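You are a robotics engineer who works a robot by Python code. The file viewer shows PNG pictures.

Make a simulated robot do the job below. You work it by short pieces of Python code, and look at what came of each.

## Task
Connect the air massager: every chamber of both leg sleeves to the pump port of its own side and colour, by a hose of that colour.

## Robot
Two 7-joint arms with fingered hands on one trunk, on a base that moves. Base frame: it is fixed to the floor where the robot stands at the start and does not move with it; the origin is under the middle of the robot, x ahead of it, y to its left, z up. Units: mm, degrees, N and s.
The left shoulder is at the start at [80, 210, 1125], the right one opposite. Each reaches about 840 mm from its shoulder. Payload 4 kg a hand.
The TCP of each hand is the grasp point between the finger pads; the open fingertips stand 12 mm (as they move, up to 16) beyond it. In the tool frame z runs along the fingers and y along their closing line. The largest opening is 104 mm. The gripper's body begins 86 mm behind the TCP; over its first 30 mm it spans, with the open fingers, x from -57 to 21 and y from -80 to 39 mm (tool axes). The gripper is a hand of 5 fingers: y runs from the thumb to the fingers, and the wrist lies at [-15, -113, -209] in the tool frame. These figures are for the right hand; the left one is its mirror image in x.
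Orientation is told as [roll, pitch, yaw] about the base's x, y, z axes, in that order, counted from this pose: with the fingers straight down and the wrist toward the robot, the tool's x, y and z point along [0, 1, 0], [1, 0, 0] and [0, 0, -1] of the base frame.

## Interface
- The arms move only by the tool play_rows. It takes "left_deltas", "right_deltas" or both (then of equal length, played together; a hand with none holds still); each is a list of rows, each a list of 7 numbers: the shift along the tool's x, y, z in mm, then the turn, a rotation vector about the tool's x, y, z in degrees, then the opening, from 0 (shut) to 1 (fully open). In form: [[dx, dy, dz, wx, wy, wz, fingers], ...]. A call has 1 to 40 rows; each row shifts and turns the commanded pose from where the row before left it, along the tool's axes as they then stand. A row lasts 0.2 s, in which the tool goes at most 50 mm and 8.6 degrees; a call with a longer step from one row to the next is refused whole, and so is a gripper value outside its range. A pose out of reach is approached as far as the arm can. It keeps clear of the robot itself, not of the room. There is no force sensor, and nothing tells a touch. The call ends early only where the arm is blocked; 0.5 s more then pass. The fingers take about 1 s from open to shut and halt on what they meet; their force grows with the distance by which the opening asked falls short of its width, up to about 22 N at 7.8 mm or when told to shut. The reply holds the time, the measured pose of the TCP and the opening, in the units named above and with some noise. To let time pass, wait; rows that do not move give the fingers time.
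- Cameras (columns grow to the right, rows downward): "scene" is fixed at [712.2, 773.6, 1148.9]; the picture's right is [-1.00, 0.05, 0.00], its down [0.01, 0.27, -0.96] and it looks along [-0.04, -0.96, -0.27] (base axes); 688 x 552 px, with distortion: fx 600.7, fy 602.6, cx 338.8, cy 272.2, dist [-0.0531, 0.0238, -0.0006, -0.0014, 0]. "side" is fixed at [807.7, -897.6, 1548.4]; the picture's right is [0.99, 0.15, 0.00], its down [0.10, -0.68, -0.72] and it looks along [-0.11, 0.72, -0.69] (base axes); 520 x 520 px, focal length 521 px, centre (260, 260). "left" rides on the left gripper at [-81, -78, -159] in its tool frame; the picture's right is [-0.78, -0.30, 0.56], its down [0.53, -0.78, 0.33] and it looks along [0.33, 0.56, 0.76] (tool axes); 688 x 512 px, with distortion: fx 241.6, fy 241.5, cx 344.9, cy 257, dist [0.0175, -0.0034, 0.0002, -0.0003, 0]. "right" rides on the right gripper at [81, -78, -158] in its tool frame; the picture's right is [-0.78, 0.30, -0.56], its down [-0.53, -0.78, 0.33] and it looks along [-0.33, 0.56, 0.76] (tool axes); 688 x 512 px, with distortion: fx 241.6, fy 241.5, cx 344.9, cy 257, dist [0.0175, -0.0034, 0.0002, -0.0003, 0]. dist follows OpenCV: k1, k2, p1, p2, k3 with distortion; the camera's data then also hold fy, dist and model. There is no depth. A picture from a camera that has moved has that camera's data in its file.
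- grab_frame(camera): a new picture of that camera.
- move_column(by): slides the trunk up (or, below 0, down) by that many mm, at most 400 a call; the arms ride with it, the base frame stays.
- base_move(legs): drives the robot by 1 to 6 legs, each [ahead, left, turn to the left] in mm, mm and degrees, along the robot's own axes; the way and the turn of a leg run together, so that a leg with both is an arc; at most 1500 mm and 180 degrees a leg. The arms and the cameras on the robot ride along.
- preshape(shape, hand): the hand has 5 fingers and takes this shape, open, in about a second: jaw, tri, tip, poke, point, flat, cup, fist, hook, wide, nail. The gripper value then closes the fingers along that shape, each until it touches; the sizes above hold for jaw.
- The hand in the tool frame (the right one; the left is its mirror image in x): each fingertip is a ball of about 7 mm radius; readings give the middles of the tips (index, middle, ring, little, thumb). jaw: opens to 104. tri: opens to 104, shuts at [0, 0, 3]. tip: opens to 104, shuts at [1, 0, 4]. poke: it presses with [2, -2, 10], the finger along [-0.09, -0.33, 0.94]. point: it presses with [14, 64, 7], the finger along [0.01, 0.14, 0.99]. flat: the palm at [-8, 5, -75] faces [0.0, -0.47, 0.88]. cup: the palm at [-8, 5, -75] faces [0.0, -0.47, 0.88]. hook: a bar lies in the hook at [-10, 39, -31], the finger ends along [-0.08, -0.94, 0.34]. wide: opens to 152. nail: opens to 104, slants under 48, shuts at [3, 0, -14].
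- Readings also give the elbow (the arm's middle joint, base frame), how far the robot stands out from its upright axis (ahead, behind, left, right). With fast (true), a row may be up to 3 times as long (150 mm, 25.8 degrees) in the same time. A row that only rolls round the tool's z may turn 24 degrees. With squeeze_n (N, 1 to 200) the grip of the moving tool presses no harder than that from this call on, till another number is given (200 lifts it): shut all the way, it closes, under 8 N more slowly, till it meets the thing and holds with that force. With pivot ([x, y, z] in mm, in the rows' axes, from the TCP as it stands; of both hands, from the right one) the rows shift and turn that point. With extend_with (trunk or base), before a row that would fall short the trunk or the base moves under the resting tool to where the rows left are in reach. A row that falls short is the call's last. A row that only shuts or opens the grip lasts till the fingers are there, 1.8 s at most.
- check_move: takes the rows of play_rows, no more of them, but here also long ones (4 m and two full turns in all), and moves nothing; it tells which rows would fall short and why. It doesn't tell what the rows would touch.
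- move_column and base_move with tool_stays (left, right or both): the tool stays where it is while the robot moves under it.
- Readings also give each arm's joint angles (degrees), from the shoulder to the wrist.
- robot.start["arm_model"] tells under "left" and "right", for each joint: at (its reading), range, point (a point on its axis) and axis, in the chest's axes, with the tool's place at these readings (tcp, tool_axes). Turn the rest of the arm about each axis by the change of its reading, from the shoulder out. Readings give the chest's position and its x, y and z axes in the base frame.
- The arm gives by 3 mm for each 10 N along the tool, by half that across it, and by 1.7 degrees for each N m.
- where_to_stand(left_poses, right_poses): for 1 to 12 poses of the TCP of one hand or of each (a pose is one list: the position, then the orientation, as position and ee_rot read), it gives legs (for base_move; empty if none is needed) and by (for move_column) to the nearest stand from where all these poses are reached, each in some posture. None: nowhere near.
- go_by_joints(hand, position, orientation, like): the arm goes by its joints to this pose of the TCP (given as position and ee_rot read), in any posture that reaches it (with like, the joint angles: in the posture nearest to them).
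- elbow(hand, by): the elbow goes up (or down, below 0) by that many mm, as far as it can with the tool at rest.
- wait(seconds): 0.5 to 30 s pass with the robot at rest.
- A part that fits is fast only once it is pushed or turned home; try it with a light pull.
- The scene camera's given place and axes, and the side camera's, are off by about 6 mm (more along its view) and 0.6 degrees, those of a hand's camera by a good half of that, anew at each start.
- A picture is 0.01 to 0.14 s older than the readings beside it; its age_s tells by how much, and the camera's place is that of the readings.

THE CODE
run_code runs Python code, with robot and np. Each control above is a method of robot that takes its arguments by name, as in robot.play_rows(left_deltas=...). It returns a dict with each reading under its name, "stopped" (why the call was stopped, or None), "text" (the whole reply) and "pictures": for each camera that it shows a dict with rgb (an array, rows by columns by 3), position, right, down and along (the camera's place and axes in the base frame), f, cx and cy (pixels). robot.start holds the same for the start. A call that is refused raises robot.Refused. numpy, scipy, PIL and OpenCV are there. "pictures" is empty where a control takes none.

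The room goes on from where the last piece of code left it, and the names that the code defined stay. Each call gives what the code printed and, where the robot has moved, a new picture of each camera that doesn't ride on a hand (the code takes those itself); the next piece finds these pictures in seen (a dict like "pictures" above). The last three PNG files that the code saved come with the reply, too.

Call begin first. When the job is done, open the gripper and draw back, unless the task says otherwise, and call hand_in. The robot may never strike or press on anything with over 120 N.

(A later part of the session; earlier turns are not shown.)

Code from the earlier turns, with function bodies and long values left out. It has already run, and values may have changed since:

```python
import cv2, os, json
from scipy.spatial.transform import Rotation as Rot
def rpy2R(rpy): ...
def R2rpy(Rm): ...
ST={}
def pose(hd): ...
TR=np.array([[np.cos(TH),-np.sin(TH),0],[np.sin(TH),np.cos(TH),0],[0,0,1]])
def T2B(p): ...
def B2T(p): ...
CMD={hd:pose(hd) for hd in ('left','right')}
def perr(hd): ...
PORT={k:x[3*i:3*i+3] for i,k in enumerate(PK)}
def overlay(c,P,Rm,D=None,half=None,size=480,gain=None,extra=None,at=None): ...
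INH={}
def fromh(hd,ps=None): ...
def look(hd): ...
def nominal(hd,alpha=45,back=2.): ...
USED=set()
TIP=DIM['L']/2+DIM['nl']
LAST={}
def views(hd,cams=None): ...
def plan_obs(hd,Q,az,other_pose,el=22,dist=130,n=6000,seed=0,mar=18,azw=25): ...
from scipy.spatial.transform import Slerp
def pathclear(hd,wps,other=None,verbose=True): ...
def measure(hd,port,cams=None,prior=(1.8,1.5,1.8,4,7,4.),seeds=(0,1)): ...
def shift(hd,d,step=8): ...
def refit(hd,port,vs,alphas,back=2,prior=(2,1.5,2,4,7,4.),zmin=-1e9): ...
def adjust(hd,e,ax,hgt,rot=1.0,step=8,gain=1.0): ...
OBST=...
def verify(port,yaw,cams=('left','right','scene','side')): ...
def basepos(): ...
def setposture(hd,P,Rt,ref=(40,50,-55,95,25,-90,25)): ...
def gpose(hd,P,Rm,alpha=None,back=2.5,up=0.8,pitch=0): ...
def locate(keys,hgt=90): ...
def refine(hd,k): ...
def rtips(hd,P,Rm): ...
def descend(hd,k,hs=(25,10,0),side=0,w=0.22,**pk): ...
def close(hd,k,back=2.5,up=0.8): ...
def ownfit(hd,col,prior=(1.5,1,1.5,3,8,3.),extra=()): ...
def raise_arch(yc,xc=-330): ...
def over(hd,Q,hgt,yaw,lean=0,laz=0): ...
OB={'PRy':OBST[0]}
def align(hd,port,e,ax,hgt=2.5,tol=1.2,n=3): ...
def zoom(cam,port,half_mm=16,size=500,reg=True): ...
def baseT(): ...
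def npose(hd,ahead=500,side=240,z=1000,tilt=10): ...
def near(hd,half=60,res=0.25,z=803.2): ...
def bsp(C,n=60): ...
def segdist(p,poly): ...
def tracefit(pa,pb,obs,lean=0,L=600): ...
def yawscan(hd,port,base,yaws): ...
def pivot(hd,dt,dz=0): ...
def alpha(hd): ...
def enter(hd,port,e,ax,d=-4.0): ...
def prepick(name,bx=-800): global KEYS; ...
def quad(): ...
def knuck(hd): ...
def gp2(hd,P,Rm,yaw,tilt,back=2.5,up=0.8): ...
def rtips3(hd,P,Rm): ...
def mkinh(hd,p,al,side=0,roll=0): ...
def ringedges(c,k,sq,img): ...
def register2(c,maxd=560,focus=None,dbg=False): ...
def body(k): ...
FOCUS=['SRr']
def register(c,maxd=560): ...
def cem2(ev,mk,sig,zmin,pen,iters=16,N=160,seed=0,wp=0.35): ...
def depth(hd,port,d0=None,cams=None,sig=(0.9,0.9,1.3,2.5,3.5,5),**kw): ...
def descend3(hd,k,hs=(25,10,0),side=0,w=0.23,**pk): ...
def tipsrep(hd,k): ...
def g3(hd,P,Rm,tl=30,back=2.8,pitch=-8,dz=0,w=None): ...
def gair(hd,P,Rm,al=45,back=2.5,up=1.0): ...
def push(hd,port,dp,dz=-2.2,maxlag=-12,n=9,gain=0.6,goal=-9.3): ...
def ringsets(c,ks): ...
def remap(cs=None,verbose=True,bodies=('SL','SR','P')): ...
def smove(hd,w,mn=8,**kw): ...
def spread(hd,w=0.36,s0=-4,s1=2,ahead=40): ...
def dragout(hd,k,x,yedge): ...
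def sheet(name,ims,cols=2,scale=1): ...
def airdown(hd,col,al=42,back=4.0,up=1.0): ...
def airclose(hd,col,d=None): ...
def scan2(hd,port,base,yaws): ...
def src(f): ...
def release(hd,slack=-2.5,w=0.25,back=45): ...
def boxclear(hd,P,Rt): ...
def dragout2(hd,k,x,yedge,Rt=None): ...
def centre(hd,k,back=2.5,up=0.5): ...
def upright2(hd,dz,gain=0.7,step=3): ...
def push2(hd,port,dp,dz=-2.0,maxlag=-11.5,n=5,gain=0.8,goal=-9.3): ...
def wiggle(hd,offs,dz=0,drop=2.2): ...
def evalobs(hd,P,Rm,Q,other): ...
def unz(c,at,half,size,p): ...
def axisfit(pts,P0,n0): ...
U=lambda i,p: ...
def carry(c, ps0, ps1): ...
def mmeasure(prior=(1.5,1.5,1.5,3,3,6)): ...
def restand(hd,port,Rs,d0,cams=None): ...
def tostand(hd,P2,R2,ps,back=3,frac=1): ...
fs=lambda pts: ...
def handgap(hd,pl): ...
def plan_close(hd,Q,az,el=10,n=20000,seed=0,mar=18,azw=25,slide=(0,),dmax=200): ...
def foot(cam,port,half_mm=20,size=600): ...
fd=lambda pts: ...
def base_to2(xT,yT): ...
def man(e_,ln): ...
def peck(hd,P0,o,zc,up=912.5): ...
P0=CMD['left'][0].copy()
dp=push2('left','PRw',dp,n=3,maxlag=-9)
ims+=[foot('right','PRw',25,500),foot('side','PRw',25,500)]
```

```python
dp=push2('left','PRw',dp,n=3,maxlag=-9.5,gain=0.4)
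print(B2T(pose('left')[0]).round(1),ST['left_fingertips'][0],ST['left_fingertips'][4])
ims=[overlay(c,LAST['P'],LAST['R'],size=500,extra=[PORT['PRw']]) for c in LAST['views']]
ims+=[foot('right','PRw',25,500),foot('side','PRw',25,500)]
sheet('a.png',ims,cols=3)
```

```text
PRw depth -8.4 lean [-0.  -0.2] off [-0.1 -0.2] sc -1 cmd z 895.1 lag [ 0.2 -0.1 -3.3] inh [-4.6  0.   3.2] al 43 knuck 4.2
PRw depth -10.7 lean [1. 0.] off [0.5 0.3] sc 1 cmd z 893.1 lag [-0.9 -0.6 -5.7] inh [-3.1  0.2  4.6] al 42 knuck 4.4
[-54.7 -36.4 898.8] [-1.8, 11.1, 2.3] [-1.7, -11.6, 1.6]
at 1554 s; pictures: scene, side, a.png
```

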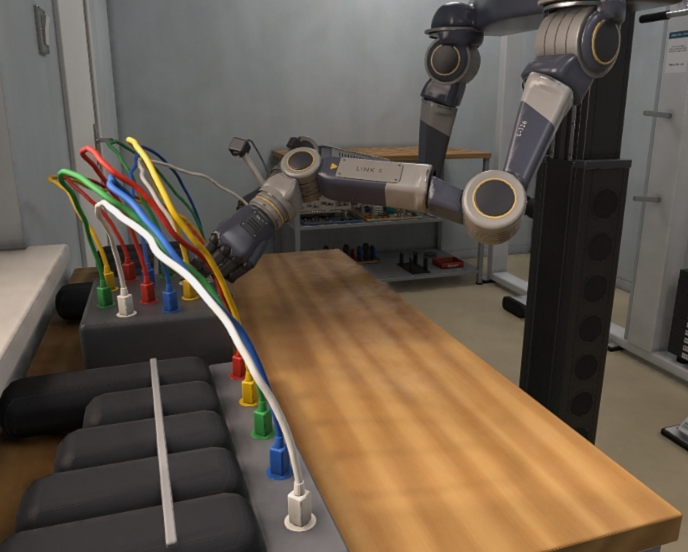

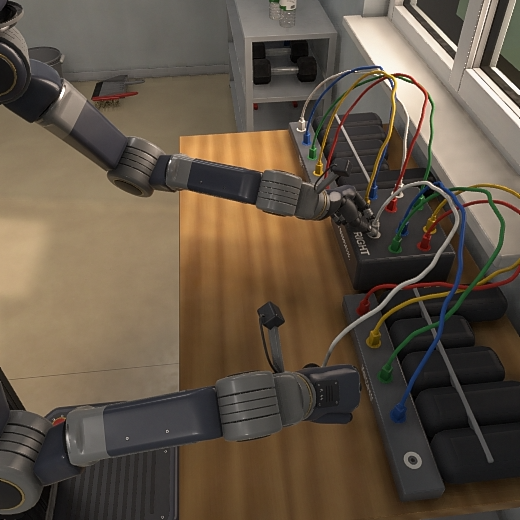

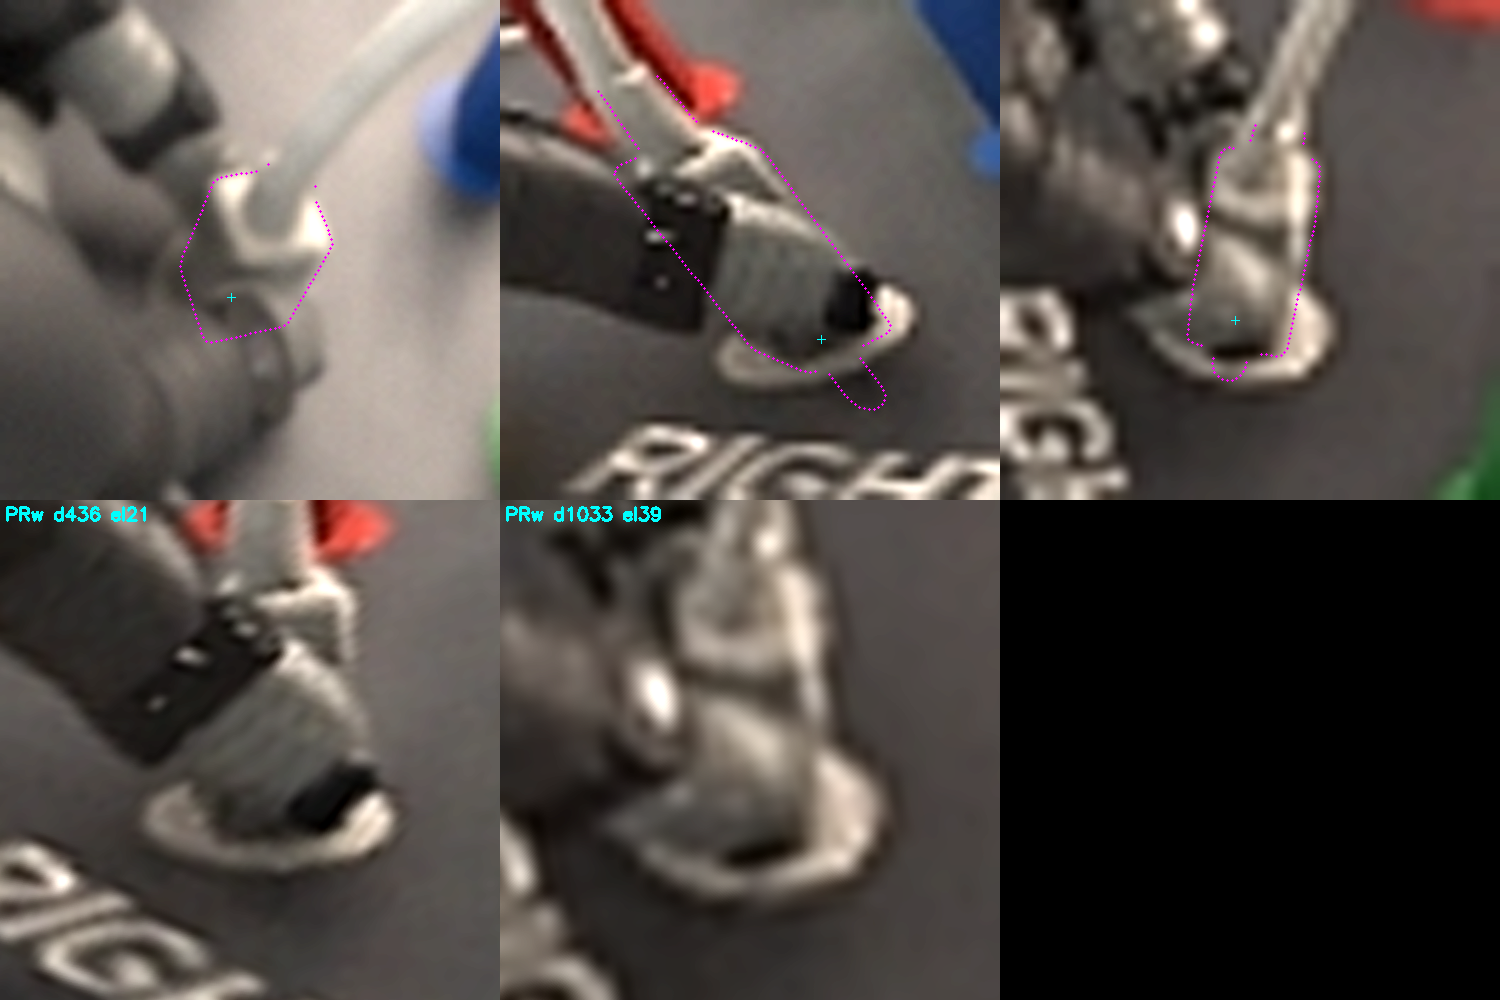

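```python
shift('left',(0,0,-1.8),step=2); print(B2T(pose('left')[0]).round(1),(perr('left')[0]@TR).round(1))
release('left',w=0.24); USED.add('PRw')
ims=verify('PRw',70,cams=('left','right','side'))
ims+=[foot('right','PRw',22,440),foot('side','PRw',22,440),foot('left','PRw',22,440)]
sheet('a.png',ims,cols=3); print(ST['right_width'],ST['right_fingertips'][0],ST['right_fingertips'][4])
```

```text
[-54.8 -36.6 898.6] [-0.8 -0.4 -7.3]
 clearance (22, 0, array([-81., -27., 921.])) joint margin 41 q2min 34 q end [ 21.  34. -52.  83. -19. -74. 121.]
PRw depth -10.9 lean [-0.4  0.8] sc 7
7.0 [1.0, 10.6, 4.2] [-0.7, -11.8, 2.8]
at 1559 s; pictures: scene, side, a.png
```

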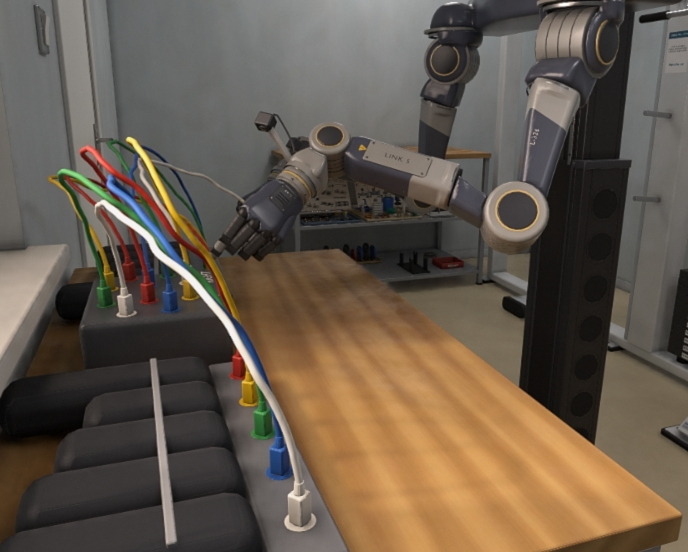

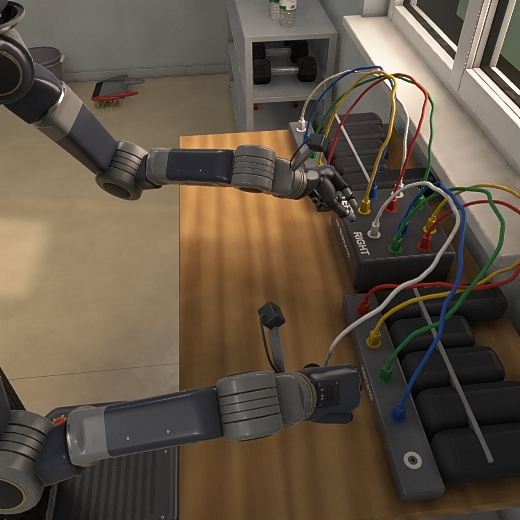

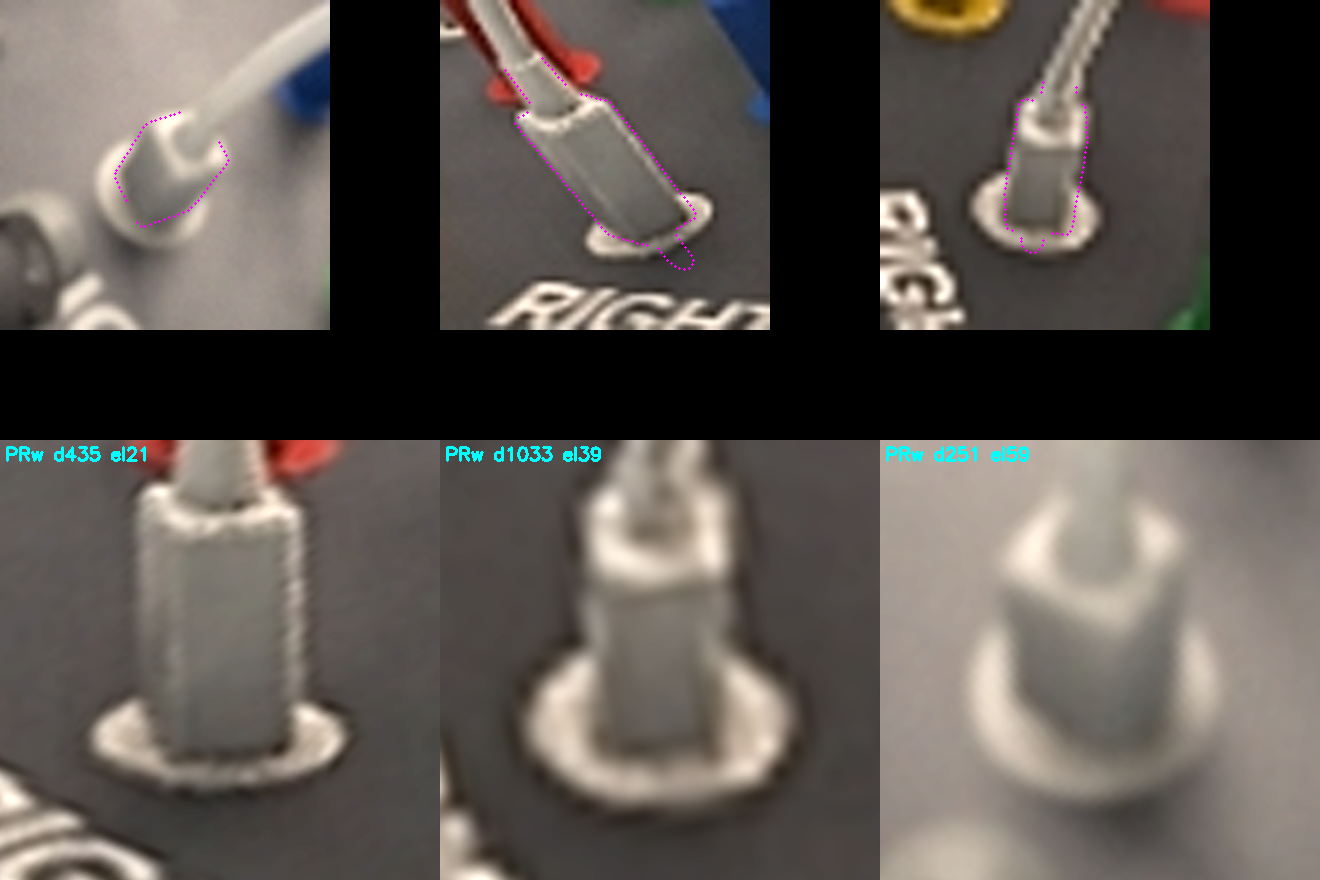

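```python
FOCUS[0]='SRw'
smove('left',[(T2B((-170,-5,985)),None)],mn=5,step=25)
ims=ownfit('right','w',extra=('left','scene','side'))
R1=over('right',T2B((-190,-445,0)),875,-35,2,0)
R2=over('right',PORT['SRw'],25,-58,2,0)
print(pathclear('right',[R1,R2]))
sheet('a.png',ims,cols=4)
print(list(OB))
```

```text
clearance (52, 0, array([-116.,  -16.,  949.])) joint margin 30 q2min 27 q end [ 29.  27. -54. 105. -21. -85. 111.]
left T [-167.5    -7.96  983.  ] rpy [-46.4   2.   84.8] w 24.7 q [ 29.  27. -54. 105. -21. -85. 112.] elb [-564.   97.  961.]
  err [-3.17  2.22  2.  ] [-0.13  0.07  0.12]
right inh [-1.4 -2.1  8.8] al 53 side 1 lean [ 0. -1.] sc -1 w 7.0
 clearance (6, 0, array([-105., -467.,  885.])) joint margin 50 q2min 16 q end [ 31.  28. -34.  80.  -5. -59.  78.]
6
['PRy', 'PLw', 'PLg', 'PRr', 'PLb', 'PRg', 'PRb', 'PLr', 'PLy']
at 1561 s; pictures: scene, side, a.png
```

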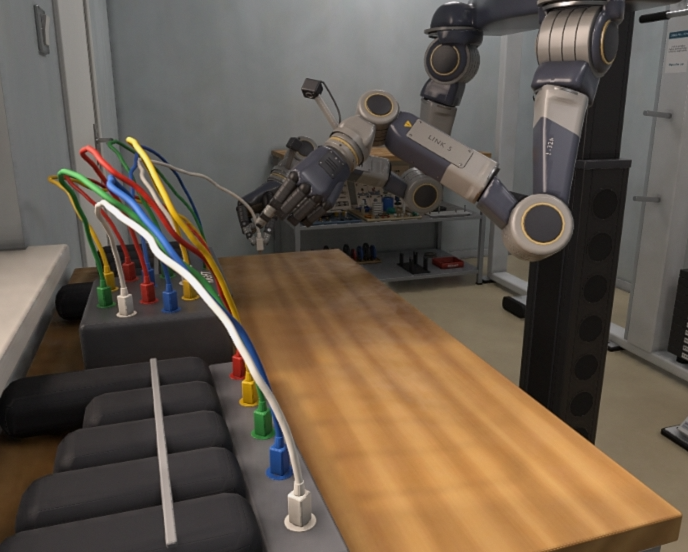

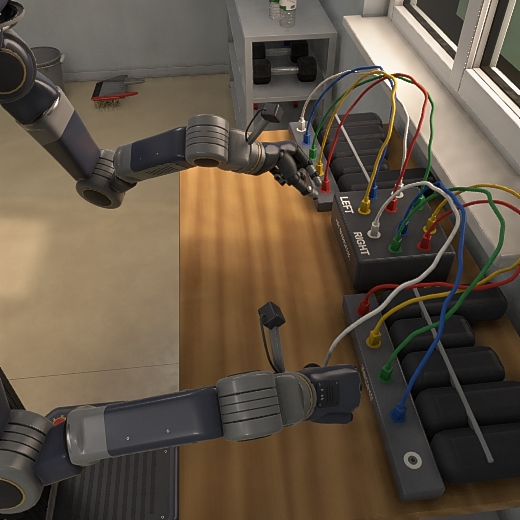

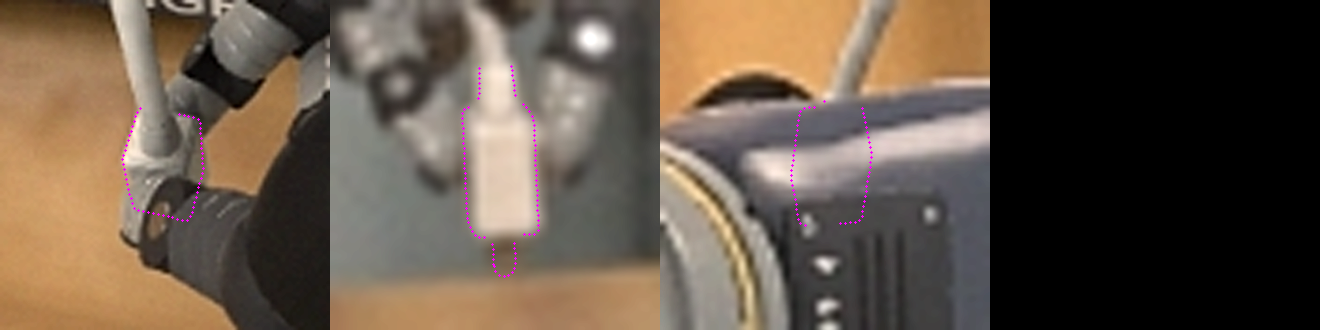

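```python
R1=over('right',T2B((-190,-445,0)),875,-35,0,0)
R2=over('right',PORT['SRw'],25,-58,0,0)
smove('right',[R1,R2],mn=0,step=18,astep=4)
print(ST['right_width'],ST['right_fingertips'][0],ST['right_fingertips'][4])
e,ax=measure('right','SRw',cams=('right','side','scene'))
ims=[overlay(c,LAST['P'],LAST['R'],size=440,extra=[PORT['SRw']]) for c in LAST['views']]
sheet('a.png',ims,cols=3); sheet('b.png',[look('left')['rgb'],look('right')['rgb']],cols=2)
```

```text
clearance (7, 0, array([-106., -467.,  885.])) joint margin 49 q2min 15 q end [ 31.  26. -34.  81.  -6. -56.  78.]
7.0 [1.0, 10.6, 4.2] [-0.7, -11.8, 2.8]
SRw tip [ 4.1  1.3 25.6] lean [-7.9 -3.2] | inh [-2.7 -0.8  8.7] al 61 sc -6 sp 0.0 w 7.0 lag [-0.6 -0.3 -1.6]
at 1564 s; pictures: scene, side, a.png, b.png
```

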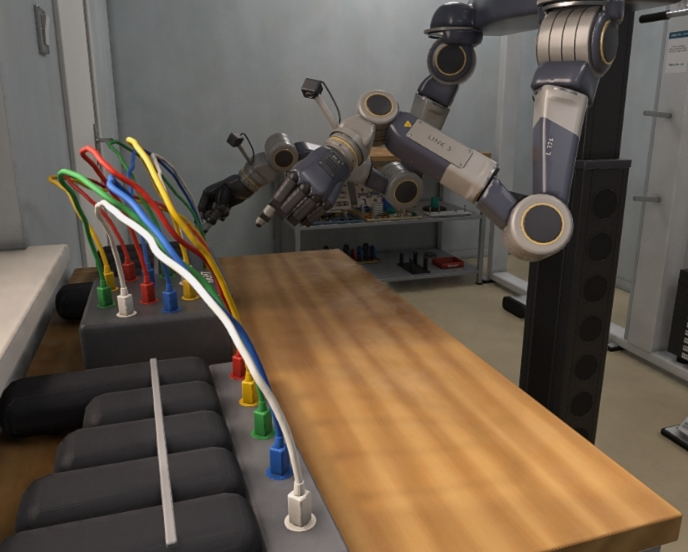

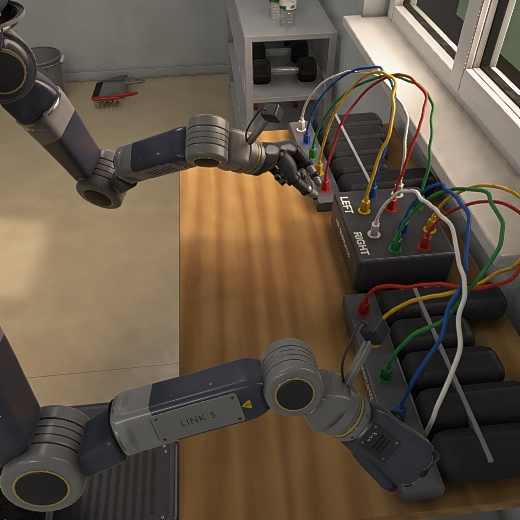

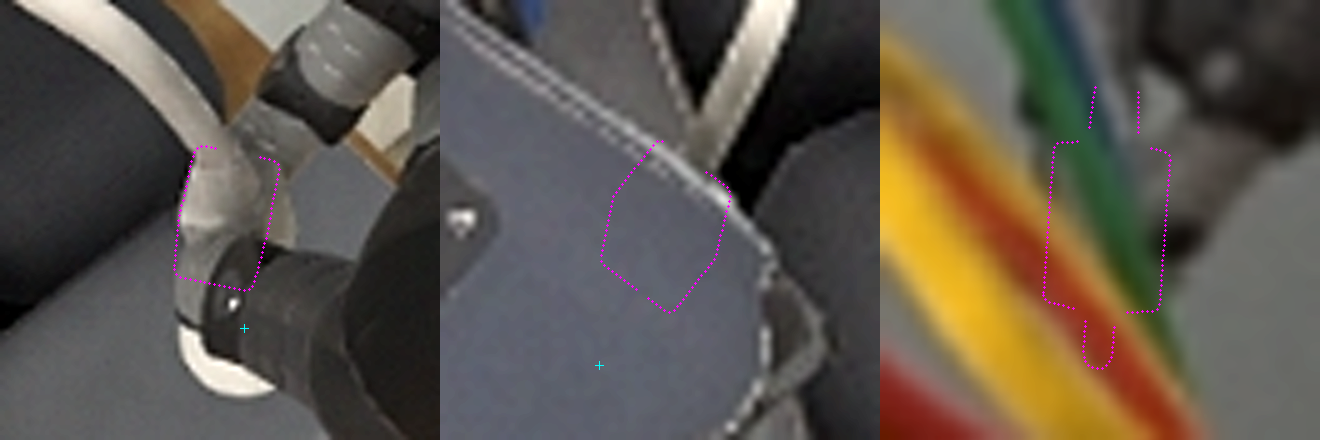

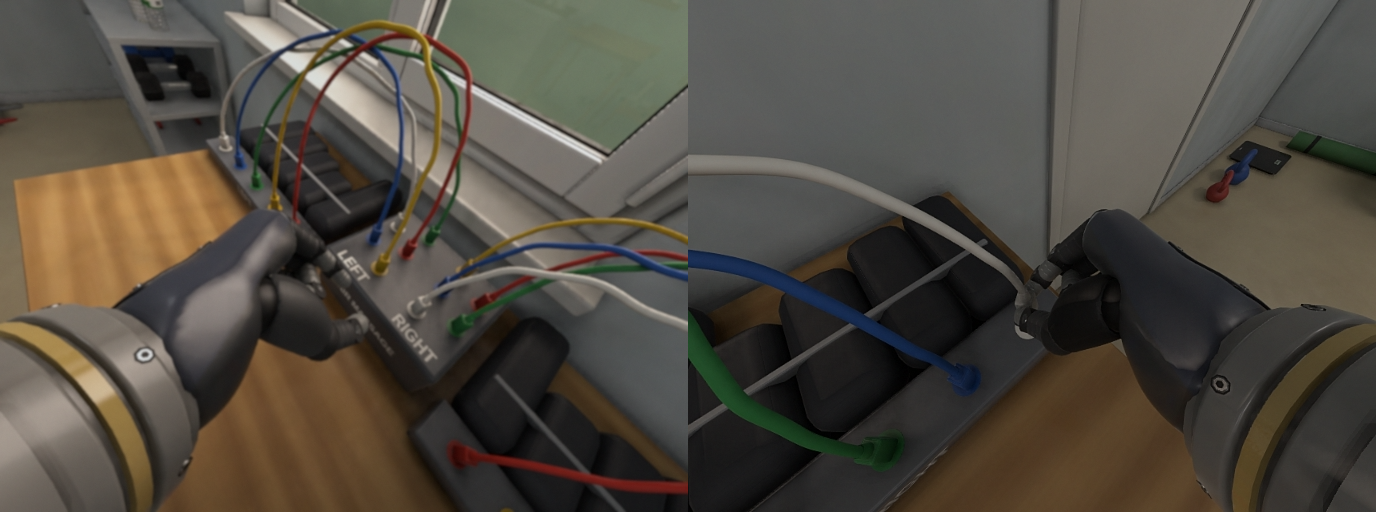

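```python
INH['right']=(np.array([-1.4,-2.1,8.8]),nominal('right',55)[1])
cs=look('side'); cl=look('left'); cr=look('right')
X=tracefit('PRw','SRw',[(cs,[(383,212),(398,196),(413,189),(430,193),(448,213),(462,250),(464,285),(459,320),(460,350),(448,390),(432,425)]),(cl,[(440,282),(480,271),(530,272),(580,285),(630,303),(685,322)])],lean=25)
OB['PRw']=(X,np.full(len(X),6.)); OBST.append(OB['PRw'])
Q=PORT['SRw']; oth=over('right',Q,-10,-58)
def TP(p,rpy): return T2B(p),TR@rpy2R(rpy)
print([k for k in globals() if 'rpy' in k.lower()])
g=plan_obs('left',Q,140,oth,el=20,dist=130,n=12000,mar=15,azw=22)
```

```text
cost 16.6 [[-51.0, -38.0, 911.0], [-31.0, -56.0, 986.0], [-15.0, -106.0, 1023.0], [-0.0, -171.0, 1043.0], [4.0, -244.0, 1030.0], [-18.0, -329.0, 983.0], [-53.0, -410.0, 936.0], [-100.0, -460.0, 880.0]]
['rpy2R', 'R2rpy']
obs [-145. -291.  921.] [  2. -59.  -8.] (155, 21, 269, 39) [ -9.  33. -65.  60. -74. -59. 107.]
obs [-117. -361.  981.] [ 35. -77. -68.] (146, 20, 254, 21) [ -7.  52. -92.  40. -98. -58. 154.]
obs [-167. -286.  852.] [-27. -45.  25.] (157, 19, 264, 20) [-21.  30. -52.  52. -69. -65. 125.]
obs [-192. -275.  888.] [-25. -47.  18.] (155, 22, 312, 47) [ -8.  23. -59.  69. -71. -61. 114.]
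at 1564 s; pictures: none, as the robot has not moved
```

```python
def TP(p,rpy): return T2B(p),TR@rpy2R(rpy)
print(R2rpy(TR.T@TP((0,0,0),(2,-59,-8))[1]), R2rpy(TR.T@CMD['left'][1]))
for i,gg in enumerate(g):
    print(i,evalobs('left',gg[0],gg[1],Q,oth))
    Rmid=Slerp([0,1],Rot.from_matrix([CMD['left'][1],gg[1]]))(0.55).as_matrix()
    pathclear('left',[(T2B((-200,-130,985)),Rmid),(gg[0],gg[1])])
```

```text
[  2. -59.  -8.] [-46.34   2.13  70.22]
0 {'az': 155, 'el': 23, 'd': 272, 'uv': array([1.05, 0.03]), 'cl': 39, 'i': 0, 'own': 53, 'q': array([ -9.,  33., -65.,  60., -74., -59., 107.]), 'e': np.float64(0.0), 'arm': 77}
 clearance (39, 0, array([-145., -291.,  921.])) joint margin 32 q2min 20 q end [ -6.  40. -80.  60. -63. -66. 110.]
1 {'az': 146, 'el': 21, 'd': 256, 'uv': array([0.97, 0.65]), 'cl': 21, 'i': 0, 'own': 53, 'q': array([ -7.,  52., -92.,  40., -98., -58., 154.]), 'e': np.float64(0.0), 'arm': 55}
 clearance (21, 0, array([-117., -361.,  981.])) joint margin 16 q2min -9 q end [  -8.   45.  -74.   40. -116.  -52.  156.]
2 {'az': 157, 'el': 21, 'd': 267, 'uv': array([ 0.98, -0.05]), 'cl': 20, 'i': 1, 'own': 53, 'q': array([-21.,  30., -52.,  52., -69., -65., 125.]), 'e': np.float64(0.0), 'arm': 43}
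 clearance (20, 1, array([-167., -286.,  852.])) joint margin 31 q2min 23 q end [-14.  37. -75.  52. -53. -72. 130.]
3 {'az': 155, 'el': 23, 'd': 315, 'uv': array([0.91, 0.03]), 'cl': 47, 'i': 13, 'own': 53, 'q': array([ -8.,  23., -59.,  69., -71., -61., 114.]), 'e': np.float64(0.0), 'arm': 74}
 clearance (56, 1, array([-192., -275.,  888.])) joint margin 32 q2min 21 q end [ -1.  32. -80.  69. -60. -69. 119.]
at 1564 s; pictures: none, as the robot has not moved
```

```python
gg=g[0]; Rmid=Slerp([0,1],Rot.from_matrix([CMD['left'][1],gg[1]]))(0.55).as_matrix()
HOMEL=(CMD['left'][0].copy(),CMD['left'][1].copy()); MIDL=(T2B((-200,-130,985)),Rmid); OBSL=(gg[0],gg[1])
smove('left',[MIDL,OBSL],mn=15)
LAST['cams']=('right','left'); vs=views('right')
e,ax=refit('right','SRw',vs,[45,55,65,75],back=5)
ims=[overlay(c,LAST['P'],LAST['R'],size=500,extra=[PORT['SRw']]) for c in LAST['views']]
sheet('a.png',ims,cols=3); sheet('b.png',[look('left')['rgb']],cols=1)
```

```text
clearance (39, 0, array([-145., -291.,  921.])) joint margin 32 q2min 20 q end [ -6.  40. -80.  60. -63. -66. 110.]
[(-9, 45), (-10, 55), (-12, 65), (-15, 75)]
SRw tip [-4.5 -2.  26.2] lean [6.7 1.1] | inh [-3.9 -1.2  5.8] al 46 sc -9 sp 0.0 w 6.9 lag [-0.  -0.2 -1.7]
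at 1567 s; pictures: scene, side, a.png, b.png
```

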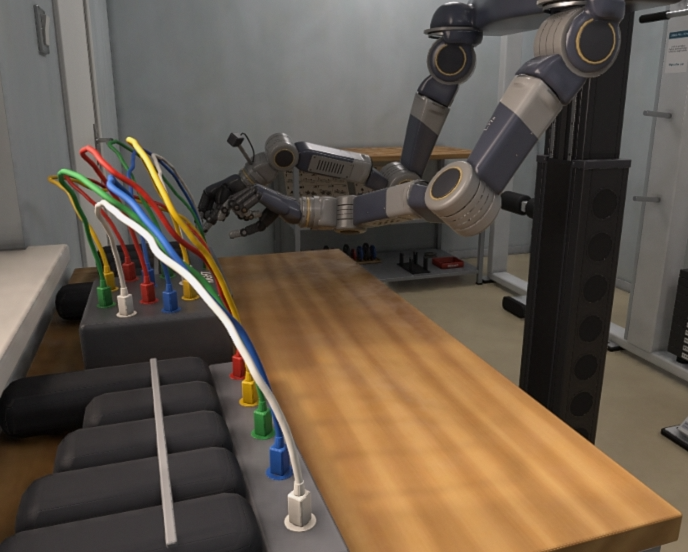

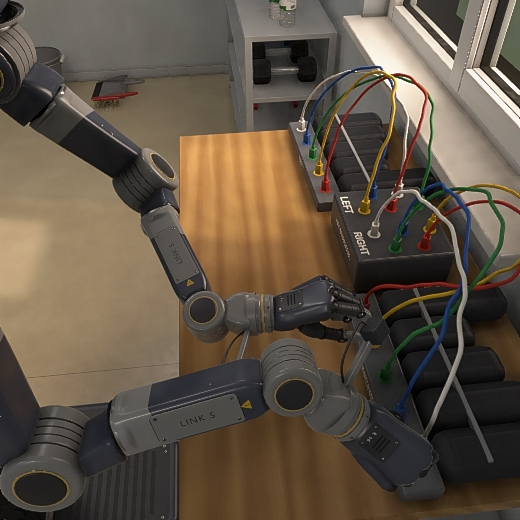

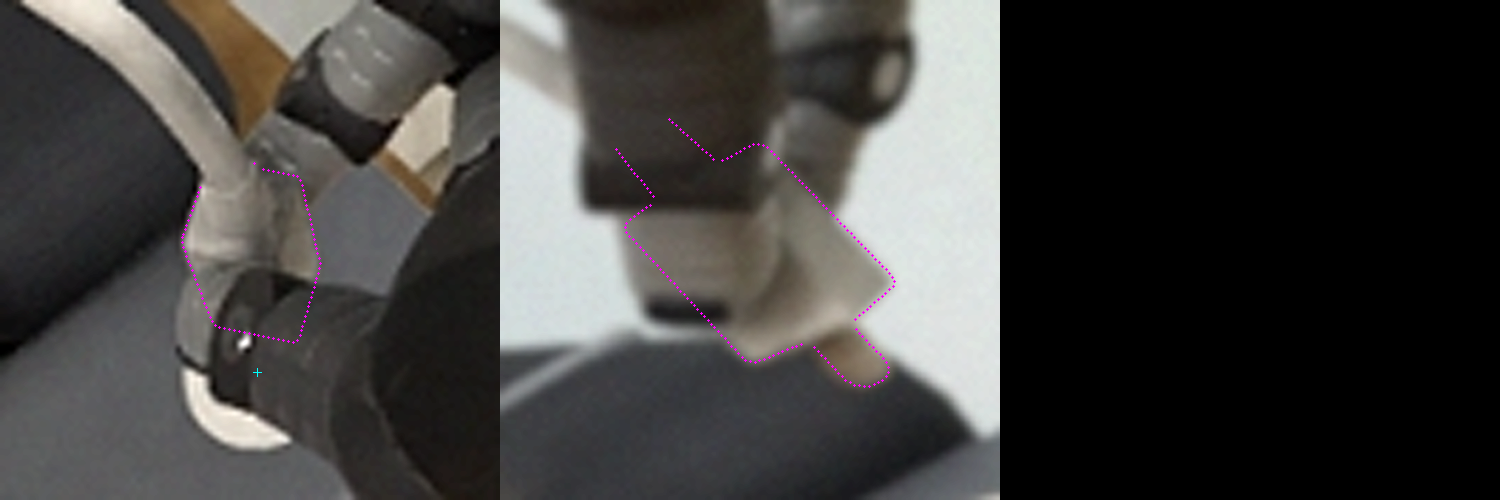

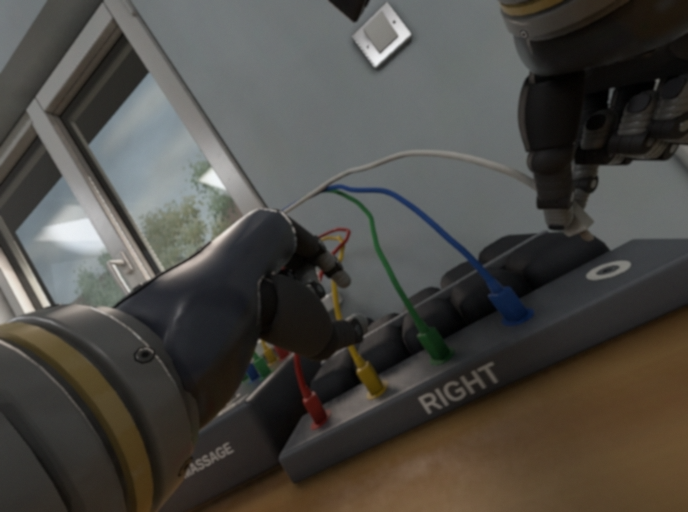

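```python
adjust('right',e,ax,9,rot=0.8,gain=1.0,step=6)
e,ax=measure('right','SRw'); print(knuck('right'))
ims=[overlay(c,LAST['P'],LAST['R'],size=500,extra=[PORT['SRw']]) for c in LAST['views']]
ims+=[foot('left','SRw',25,500)]
sheet('a.png',ims,cols=3)
```

```text
SRw tip [-0.9 -6.1 11.5] lean [3.2 8.3] | inh [-1.9 -0.9  5.5] al 40 sc -10 sp 0.1 w 6.9 lag [-0.5  0.5  0.1]
(np.float64(18.6), 3)
at 1569 s; pictures: scene, side, a.png
```

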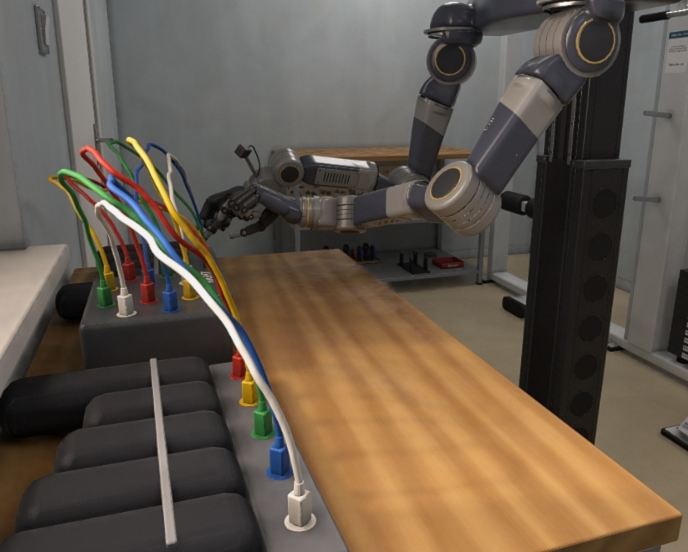

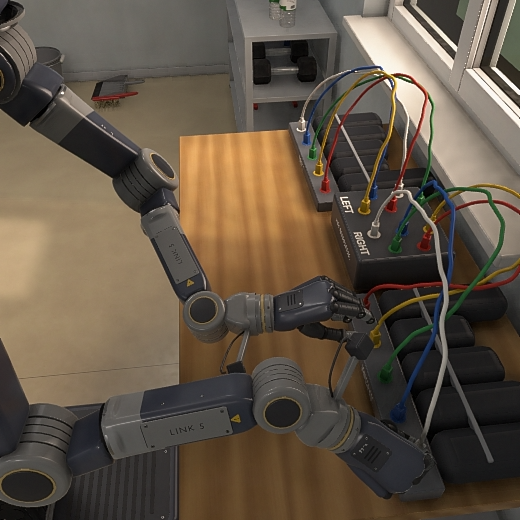

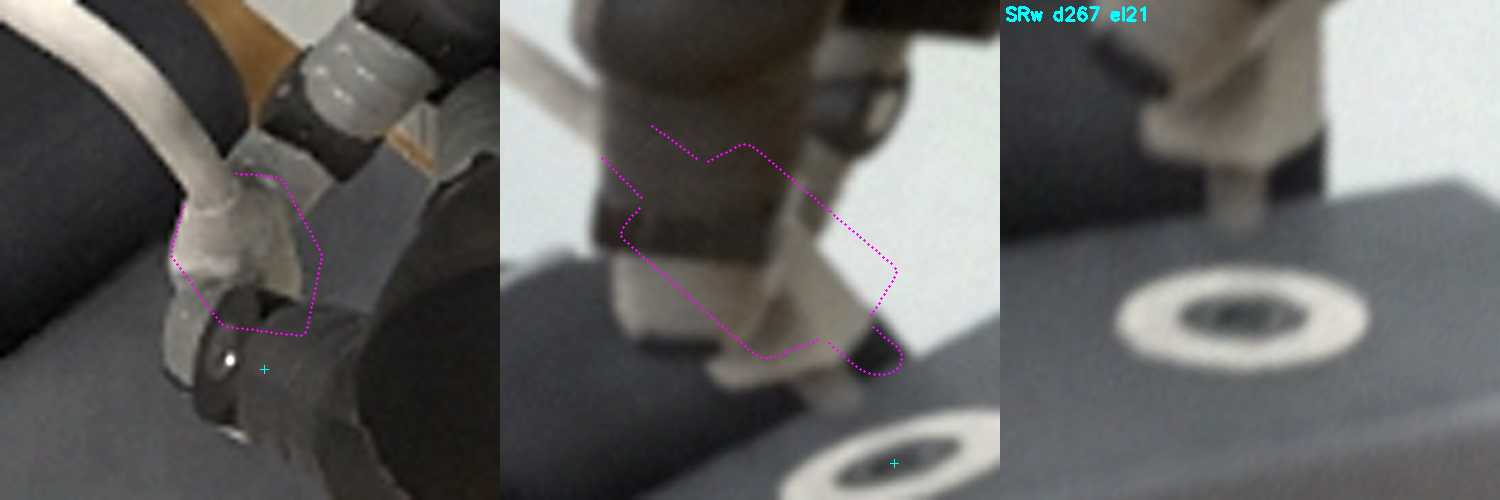

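```python
vs=LAST['views']
INH['right']=(np.array([-3.9,-1.2,5.8]),nominal('right',46)[1])
ps=next((c.get('true') for c in vs if c['hand']=='right'),None)
P,Rm=fromh('right',ps)
ims=[overlay(c,P,Rm,size=500,extra=[PORT['SRw']]) for c in vs]
print(((P+TIP*Rm[:,2]-PORT['SRw'])@TR).round(1), np.degrees(np.arcsin(-(Rm[:,2]@TR)[:2])).round(1))
sheet('a.png',ims,cols=3)
```

```text
[-1.1 -4.2  9.7] [0.6 2.1]
at 1569 s; pictures: a.png
```

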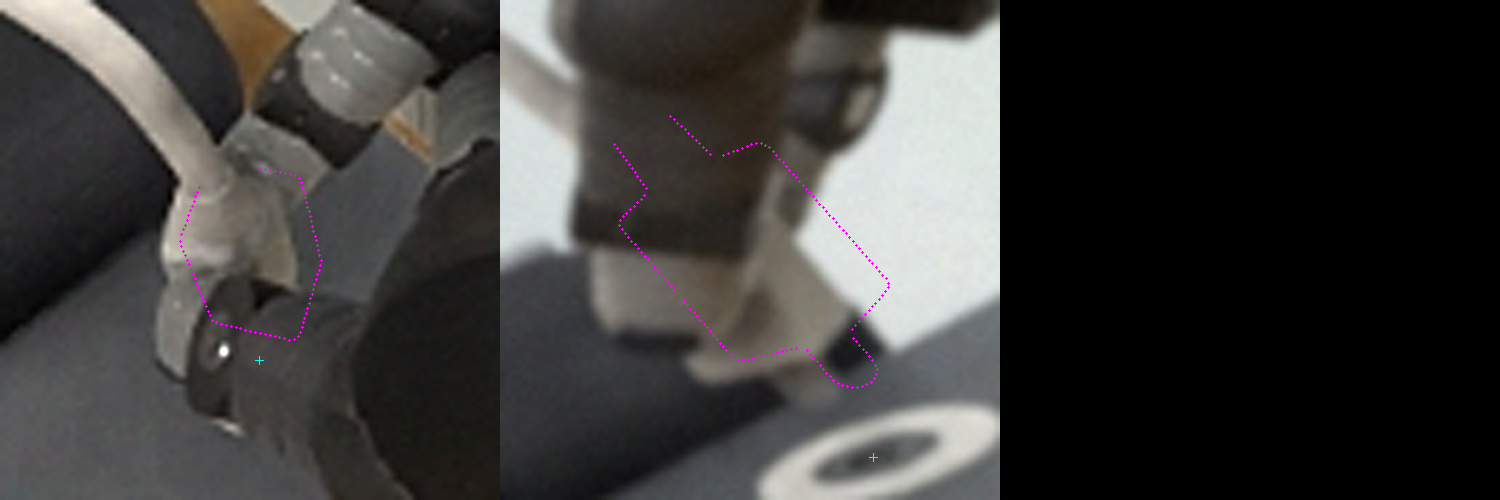

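```python
VA=look('left'); VAr=register(VA)
g2=plan_obs('left',Q,112,CMD['right'],el=22,dist=130,n=16000,mar=14,azw=10,seed=1)
for i,gg in enumerate(g2):
    print(i,evalobs('left',gg[0],gg[1],Q,CMD['right'])); pathclear('left',[(gg[0],gg[1])])
g3=plan_obs('left',Q,182,CMD['right'],el=16,dist=130,n=16000,mar=14,azw=10,seed=2)
for i,gg in enumerate(g3):
    print(i,evalobs('left',gg[0],gg[1],Q,CMD['right'])); pathclear('left',[(gg[0],gg[1])])
```

```text
obs [ -55. -173.  932.] [ 29. -26. -66.] (112, 23, 389, 18) [  24.   75. -107.   62.  -16.   -0.   73.]
obs [ -56. -196.  962.] [  1. -46. -42.] (113, 27, 385, 14) [ 26.  51. -74.  62. -51.   8.  98.]
obs [-114. -256.  965.] [ 13. -45. -73.] (118, 25, 396, 30) [ 19.  47. -59.  59. -62.  34.  89.]
obs [-157. -279.  906.] [  4. -38. -86.] (115, 21, 395, 28) [  9.  54. -60.  38. -54.  57.  82.]
0 {'az': 112, 'el': 24, 'd': 392, 'uv': array([ 0.64, -0.71]), 'cl': 18, 'i': 3, 'own': 53, 'q': array([  24.,   75., -107.,   62.,  -16.,   -0.,   73.]), 'e': np.float64(0.0), 'arm': 135}
 clearance (-13, 1, array([ -88., -218.,  928.])) joint margin 40 q2min 40 q end [  24.   75. -107.   62.  -22.   -0.   78.]
1 {'az': 113, 'el': 28, 'd': 389, 'uv': array([ 1.1 , -0.14]), 'cl': 14, 'i': 1, 'own': 53, 'q': array([ 26.,  51., -74.,  62., -51.,   8.,  98.]), 'e': np.float64(0.0), 'arm': 134}
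 clearance (-5, 1, array([ -71., -212.,  955.])) joint margin 55 q2min 40 q end [ 23.  46. -62.  62. -74.  13. 112.]
2 {'az': 118, 'el': 26, 'd': 400, 'uv': array([0.53, 0.03]), 'cl': 30, 'i': 1, 'own': 53, 'q': array([ 19.,  47., -59.,  59., -62.,  34.,  89.]), 'e': np.float64(0.0), 'arm': 128}
 clearance (30, 1, array([-114., -256.,  965.])) joint margin 0 q2min 39 q end [  13.   88. -138.   60. -102.  -40.  172.]
3 {'az': 115, 'el': 22, 'd': 398, 'uv': array([0.11, 0.06]), 'cl': 28, 'i': 5, 'own': 14, 'q': array([  9.,  54., -60.,  38., -54.,  57.,  82.]), 'e': np.float64(0.0), 'arm': 79}
 clearance (28, 5, array([-157., -279.,  906.])) joint margin 0 q2min 39 q end [   0.   89. -147.   50. -109.  -53.  172.]
obs [-141. -350.  900.] [ 11. -61.  -6.] (175, 16, 218, 23) [-40.  47. -56.  24. -67. -73. 116.]
obs [-160. -385.  870.] [ -6. -59.   4.] (180, 13, 241, 20) [-48.  49. -56.  15. -63. -70. 130.]
obs [-157. -364.  891.] [ -1. -64.   1.] (176, 13, 238, 21) [-42.  45. -56.  23. -70. -74. 126.]
obs [-147. -354.  854.] [ 18. -43. -15.] (174, 14, 224, 18) [-35.  45. -56.  34. -52. -63.  96.]
0 {'az': 175, 'el': 18, 'd': 220, 'uv': array([0.76, 0.07]), 'cl': 23, 'i': 0, 'own': 53, 'q': array([-40.,  47., -56.,  24., -67., -73., 116.]), 'e': np.float64(0.0), 'arm': 40}
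 clearance (19, 0, array([-142., -330.,  907.])) joint margin 22 q2min 42 q end [-39.  49. -68.  24. -56. -75. 118.]
1 {'az': -180, 'el': 14, 'd': 243, 'uv': array([0.45, 0.08]), 'cl': 20, 'i': 12, 'own': 53, 'q': array([-48.,  49., -56.,  15., -63., -70., 130.]), 'e': np.float64(0.0), 'arm': 25}
 clearance (20, 12, array([-160., -385.,  870.])) joint margin 13 q2min 41 q end [-47.  50. -67.  15. -54. -71. 131.]
2 {'az': 176, 'el': 15, 'd': 240, 'uv': array([0.62, 0.13]), 'cl': 21, 'i': 12, 'own': 53, 'q': array([-42.,  45., -56.,  23., -70., -74., 126.]), 'e': np.float64(0.0), 'arm': 25}
 clearance (21, 12, array([-157., -364.,  891.])) joint margin 21 q2min 41 q end [-41.  47. -69.  23. -58. -76. 127.]
3 {'az': 174, 'el': 16, 'd': 227, 'uv': array([ 0.44, -0.22]), 'cl': 18, 'i': 1, 'own': 53, 'q': array([-35.,  45., -56.,  34., -52., -63.,  96.]), 'e': np.float64(0.0), 'arm': 29}
 clearance (17, 0, array([-146., -323.,  888.])) joint margin 32 q2min 41 q end [-33.  48. -67.  34. -43. -65.  98.]
at 1569 s; pictures: none, as the robot has not moved
```

```python
def footg(cam,port,half_mm=16,size=640):
    im=foot(cam,port,half_mm,size); c=look(cam); d=(c['position']-PORT[port])@TR
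    az=np.degrees(np.arctan2(d[1],d[0])); el=np.degrees(np.arcsin(d[2]/np.linalg.norm(d)))
    cv2.putText(im,'az%.0f el%.0f %.0fpx/mm'%(az,el,size/2/half_mm),(5,42),0,0.6,(0,255,255),2); return im
imA=footg('left','SRw')
OBS2=(g3[3][0],g3[3][1])
smove('left',[OBS2],mn=12,step=20)
imB=footg('left','SRw')
sheet('a.png',[imA,imB]); print(B2T(pose('right')[0]).round(1),(perr('right')[0]@TR).round(1))
for p,r in [((-96,-362,949),(15,-74,-51)),((-110,-330,940),(10,-66,-38)),((-115,-310,935),(5,-60,-35))]:
    pl=TP(p,r); print(evalobs('left',*pl,Q,CMD['right'])); pathclear('left',[OBSL,pl])
```

```text
clearance (17, 0, array([-146., -323.,  888.])) joint margin 32 q2min 41 q end [-33.  48. -67.  34. -43. -65.  98.]
[-103.  -466.   867.5] [-0.9  0.9  0.2]
{'az': 142, 'el': 19, 'd': 242, 'uv': array([0.82, 0.46]), 'cl': -3, 'i': 0, 'own': 53, 'q': array([-11.,  53., -93.,  31., -97., -55., 165.]), 'e': np.float64(0.0), 'arm': 41}
 clearance (-3, 0, array([ -96., -362.,  949.])) joint margin 7 q2min 39 q end [-11.  53. -96.  31. -94. -56. 165.]
{'az': 144, 'el': 21, 'd': 267, 'uv': array([0.85, 0.25]), 'cl': 4, 'i': 0, 'own': 53, 'q': array([  0.,  45., -83.,  51., -92., -44., 139.]), 'e': np.float64(0.0), 'arm': 65}
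 clearance (4, 0, array([-110., -330.,  940.])) joint margin 33 q2min 39 q end [  1.  49. -91.  51. -84. -48. 139.]
{'az': 140, 'el': 23, 'd': 292, 'uv': array([0.81, 0.15]), 'cl': 10, 'i': 0, 'own': 53, 'q': array([  8.,  42., -81.,  60., -90., -33., 133.]), 'e': np.float64(0.0), 'arm': 86}
 clearance (10, 0, array([-115., -310.,  935.])) joint margin 38 q2min 39 q end [  9.  48. -91.  60. -80. -39. 134.]
at 1571 s; pictures: scene, side, a.png
```

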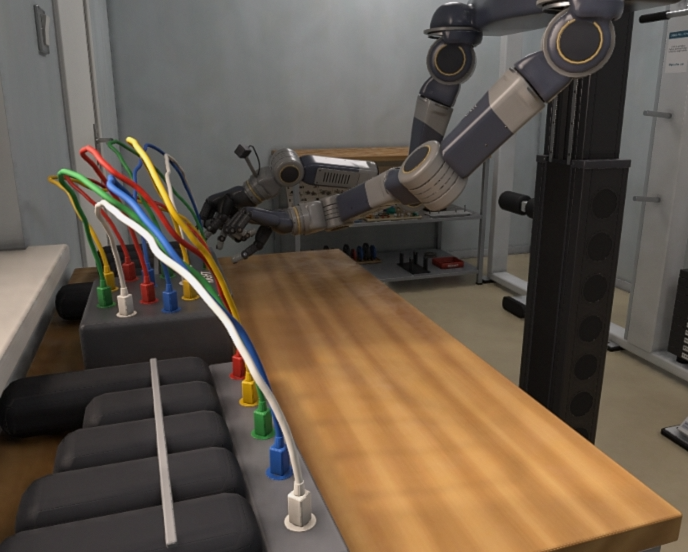

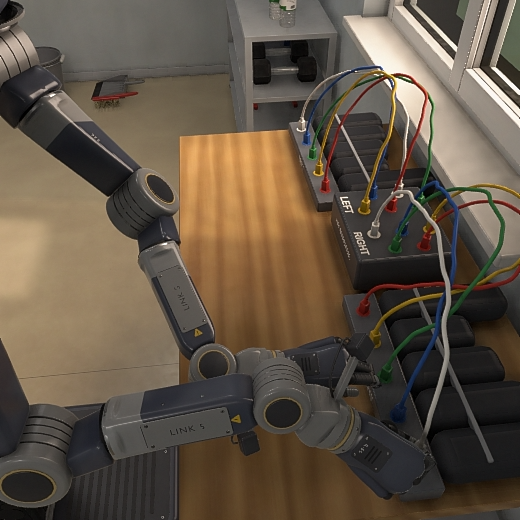

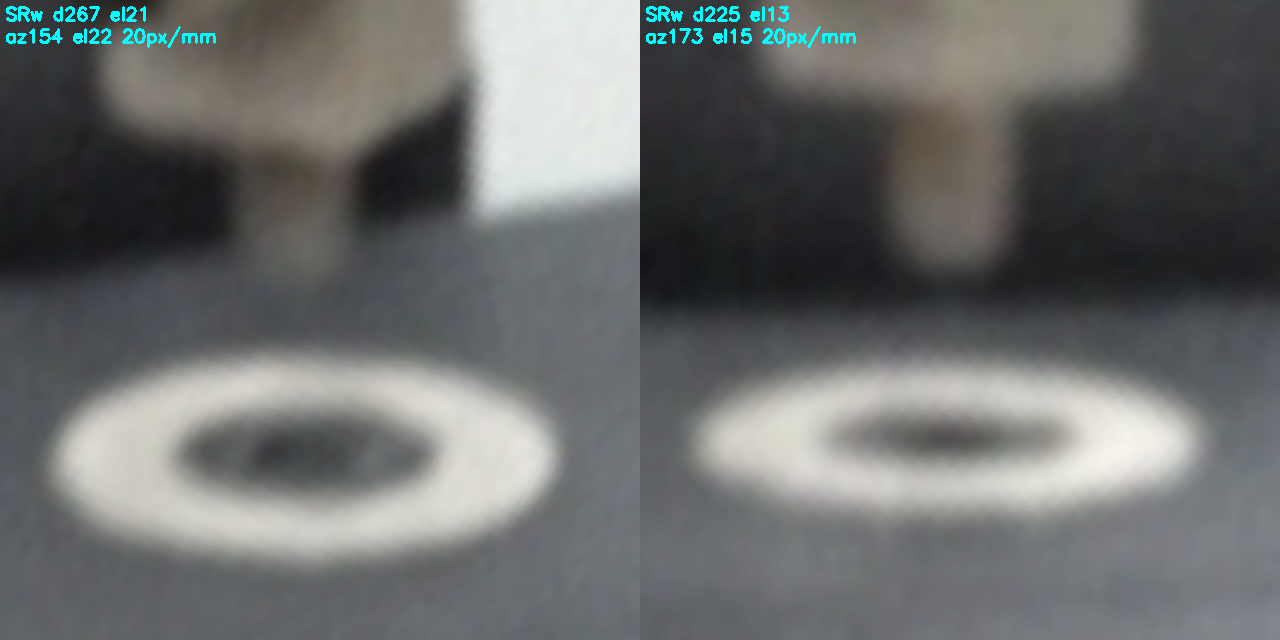

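```python
shift('right',TR@np.array([-2.0,0.4,-5.0]),step=3)
imB=footg('left','SRw'); vB=register(look('left'))
OBS3=TP((-122,-305,938),(5,-60,-35))
smove('left',[OBSL,OBS3],mn=10,step=20)
imA=footg('left','SRw'); vA=register(look('left'))
sheet('a.png',[imA,imB]); print(B2T(pose('right')[0]).round(1),(perr('right')[0]@TR).round(1),knuck('right'))
```

```text
clearance (17, 0, array([-146., -323.,  888.])) joint margin 41 q2min 39 q end [ 11.  47. -92.  63. -80. -38. 131.]
[-105.7 -462.9  864. ] [-0.2 -1.8 -1.3] (np.float64(18.3), 3)
at 1575 s; pictures: scene, side, a.png
```

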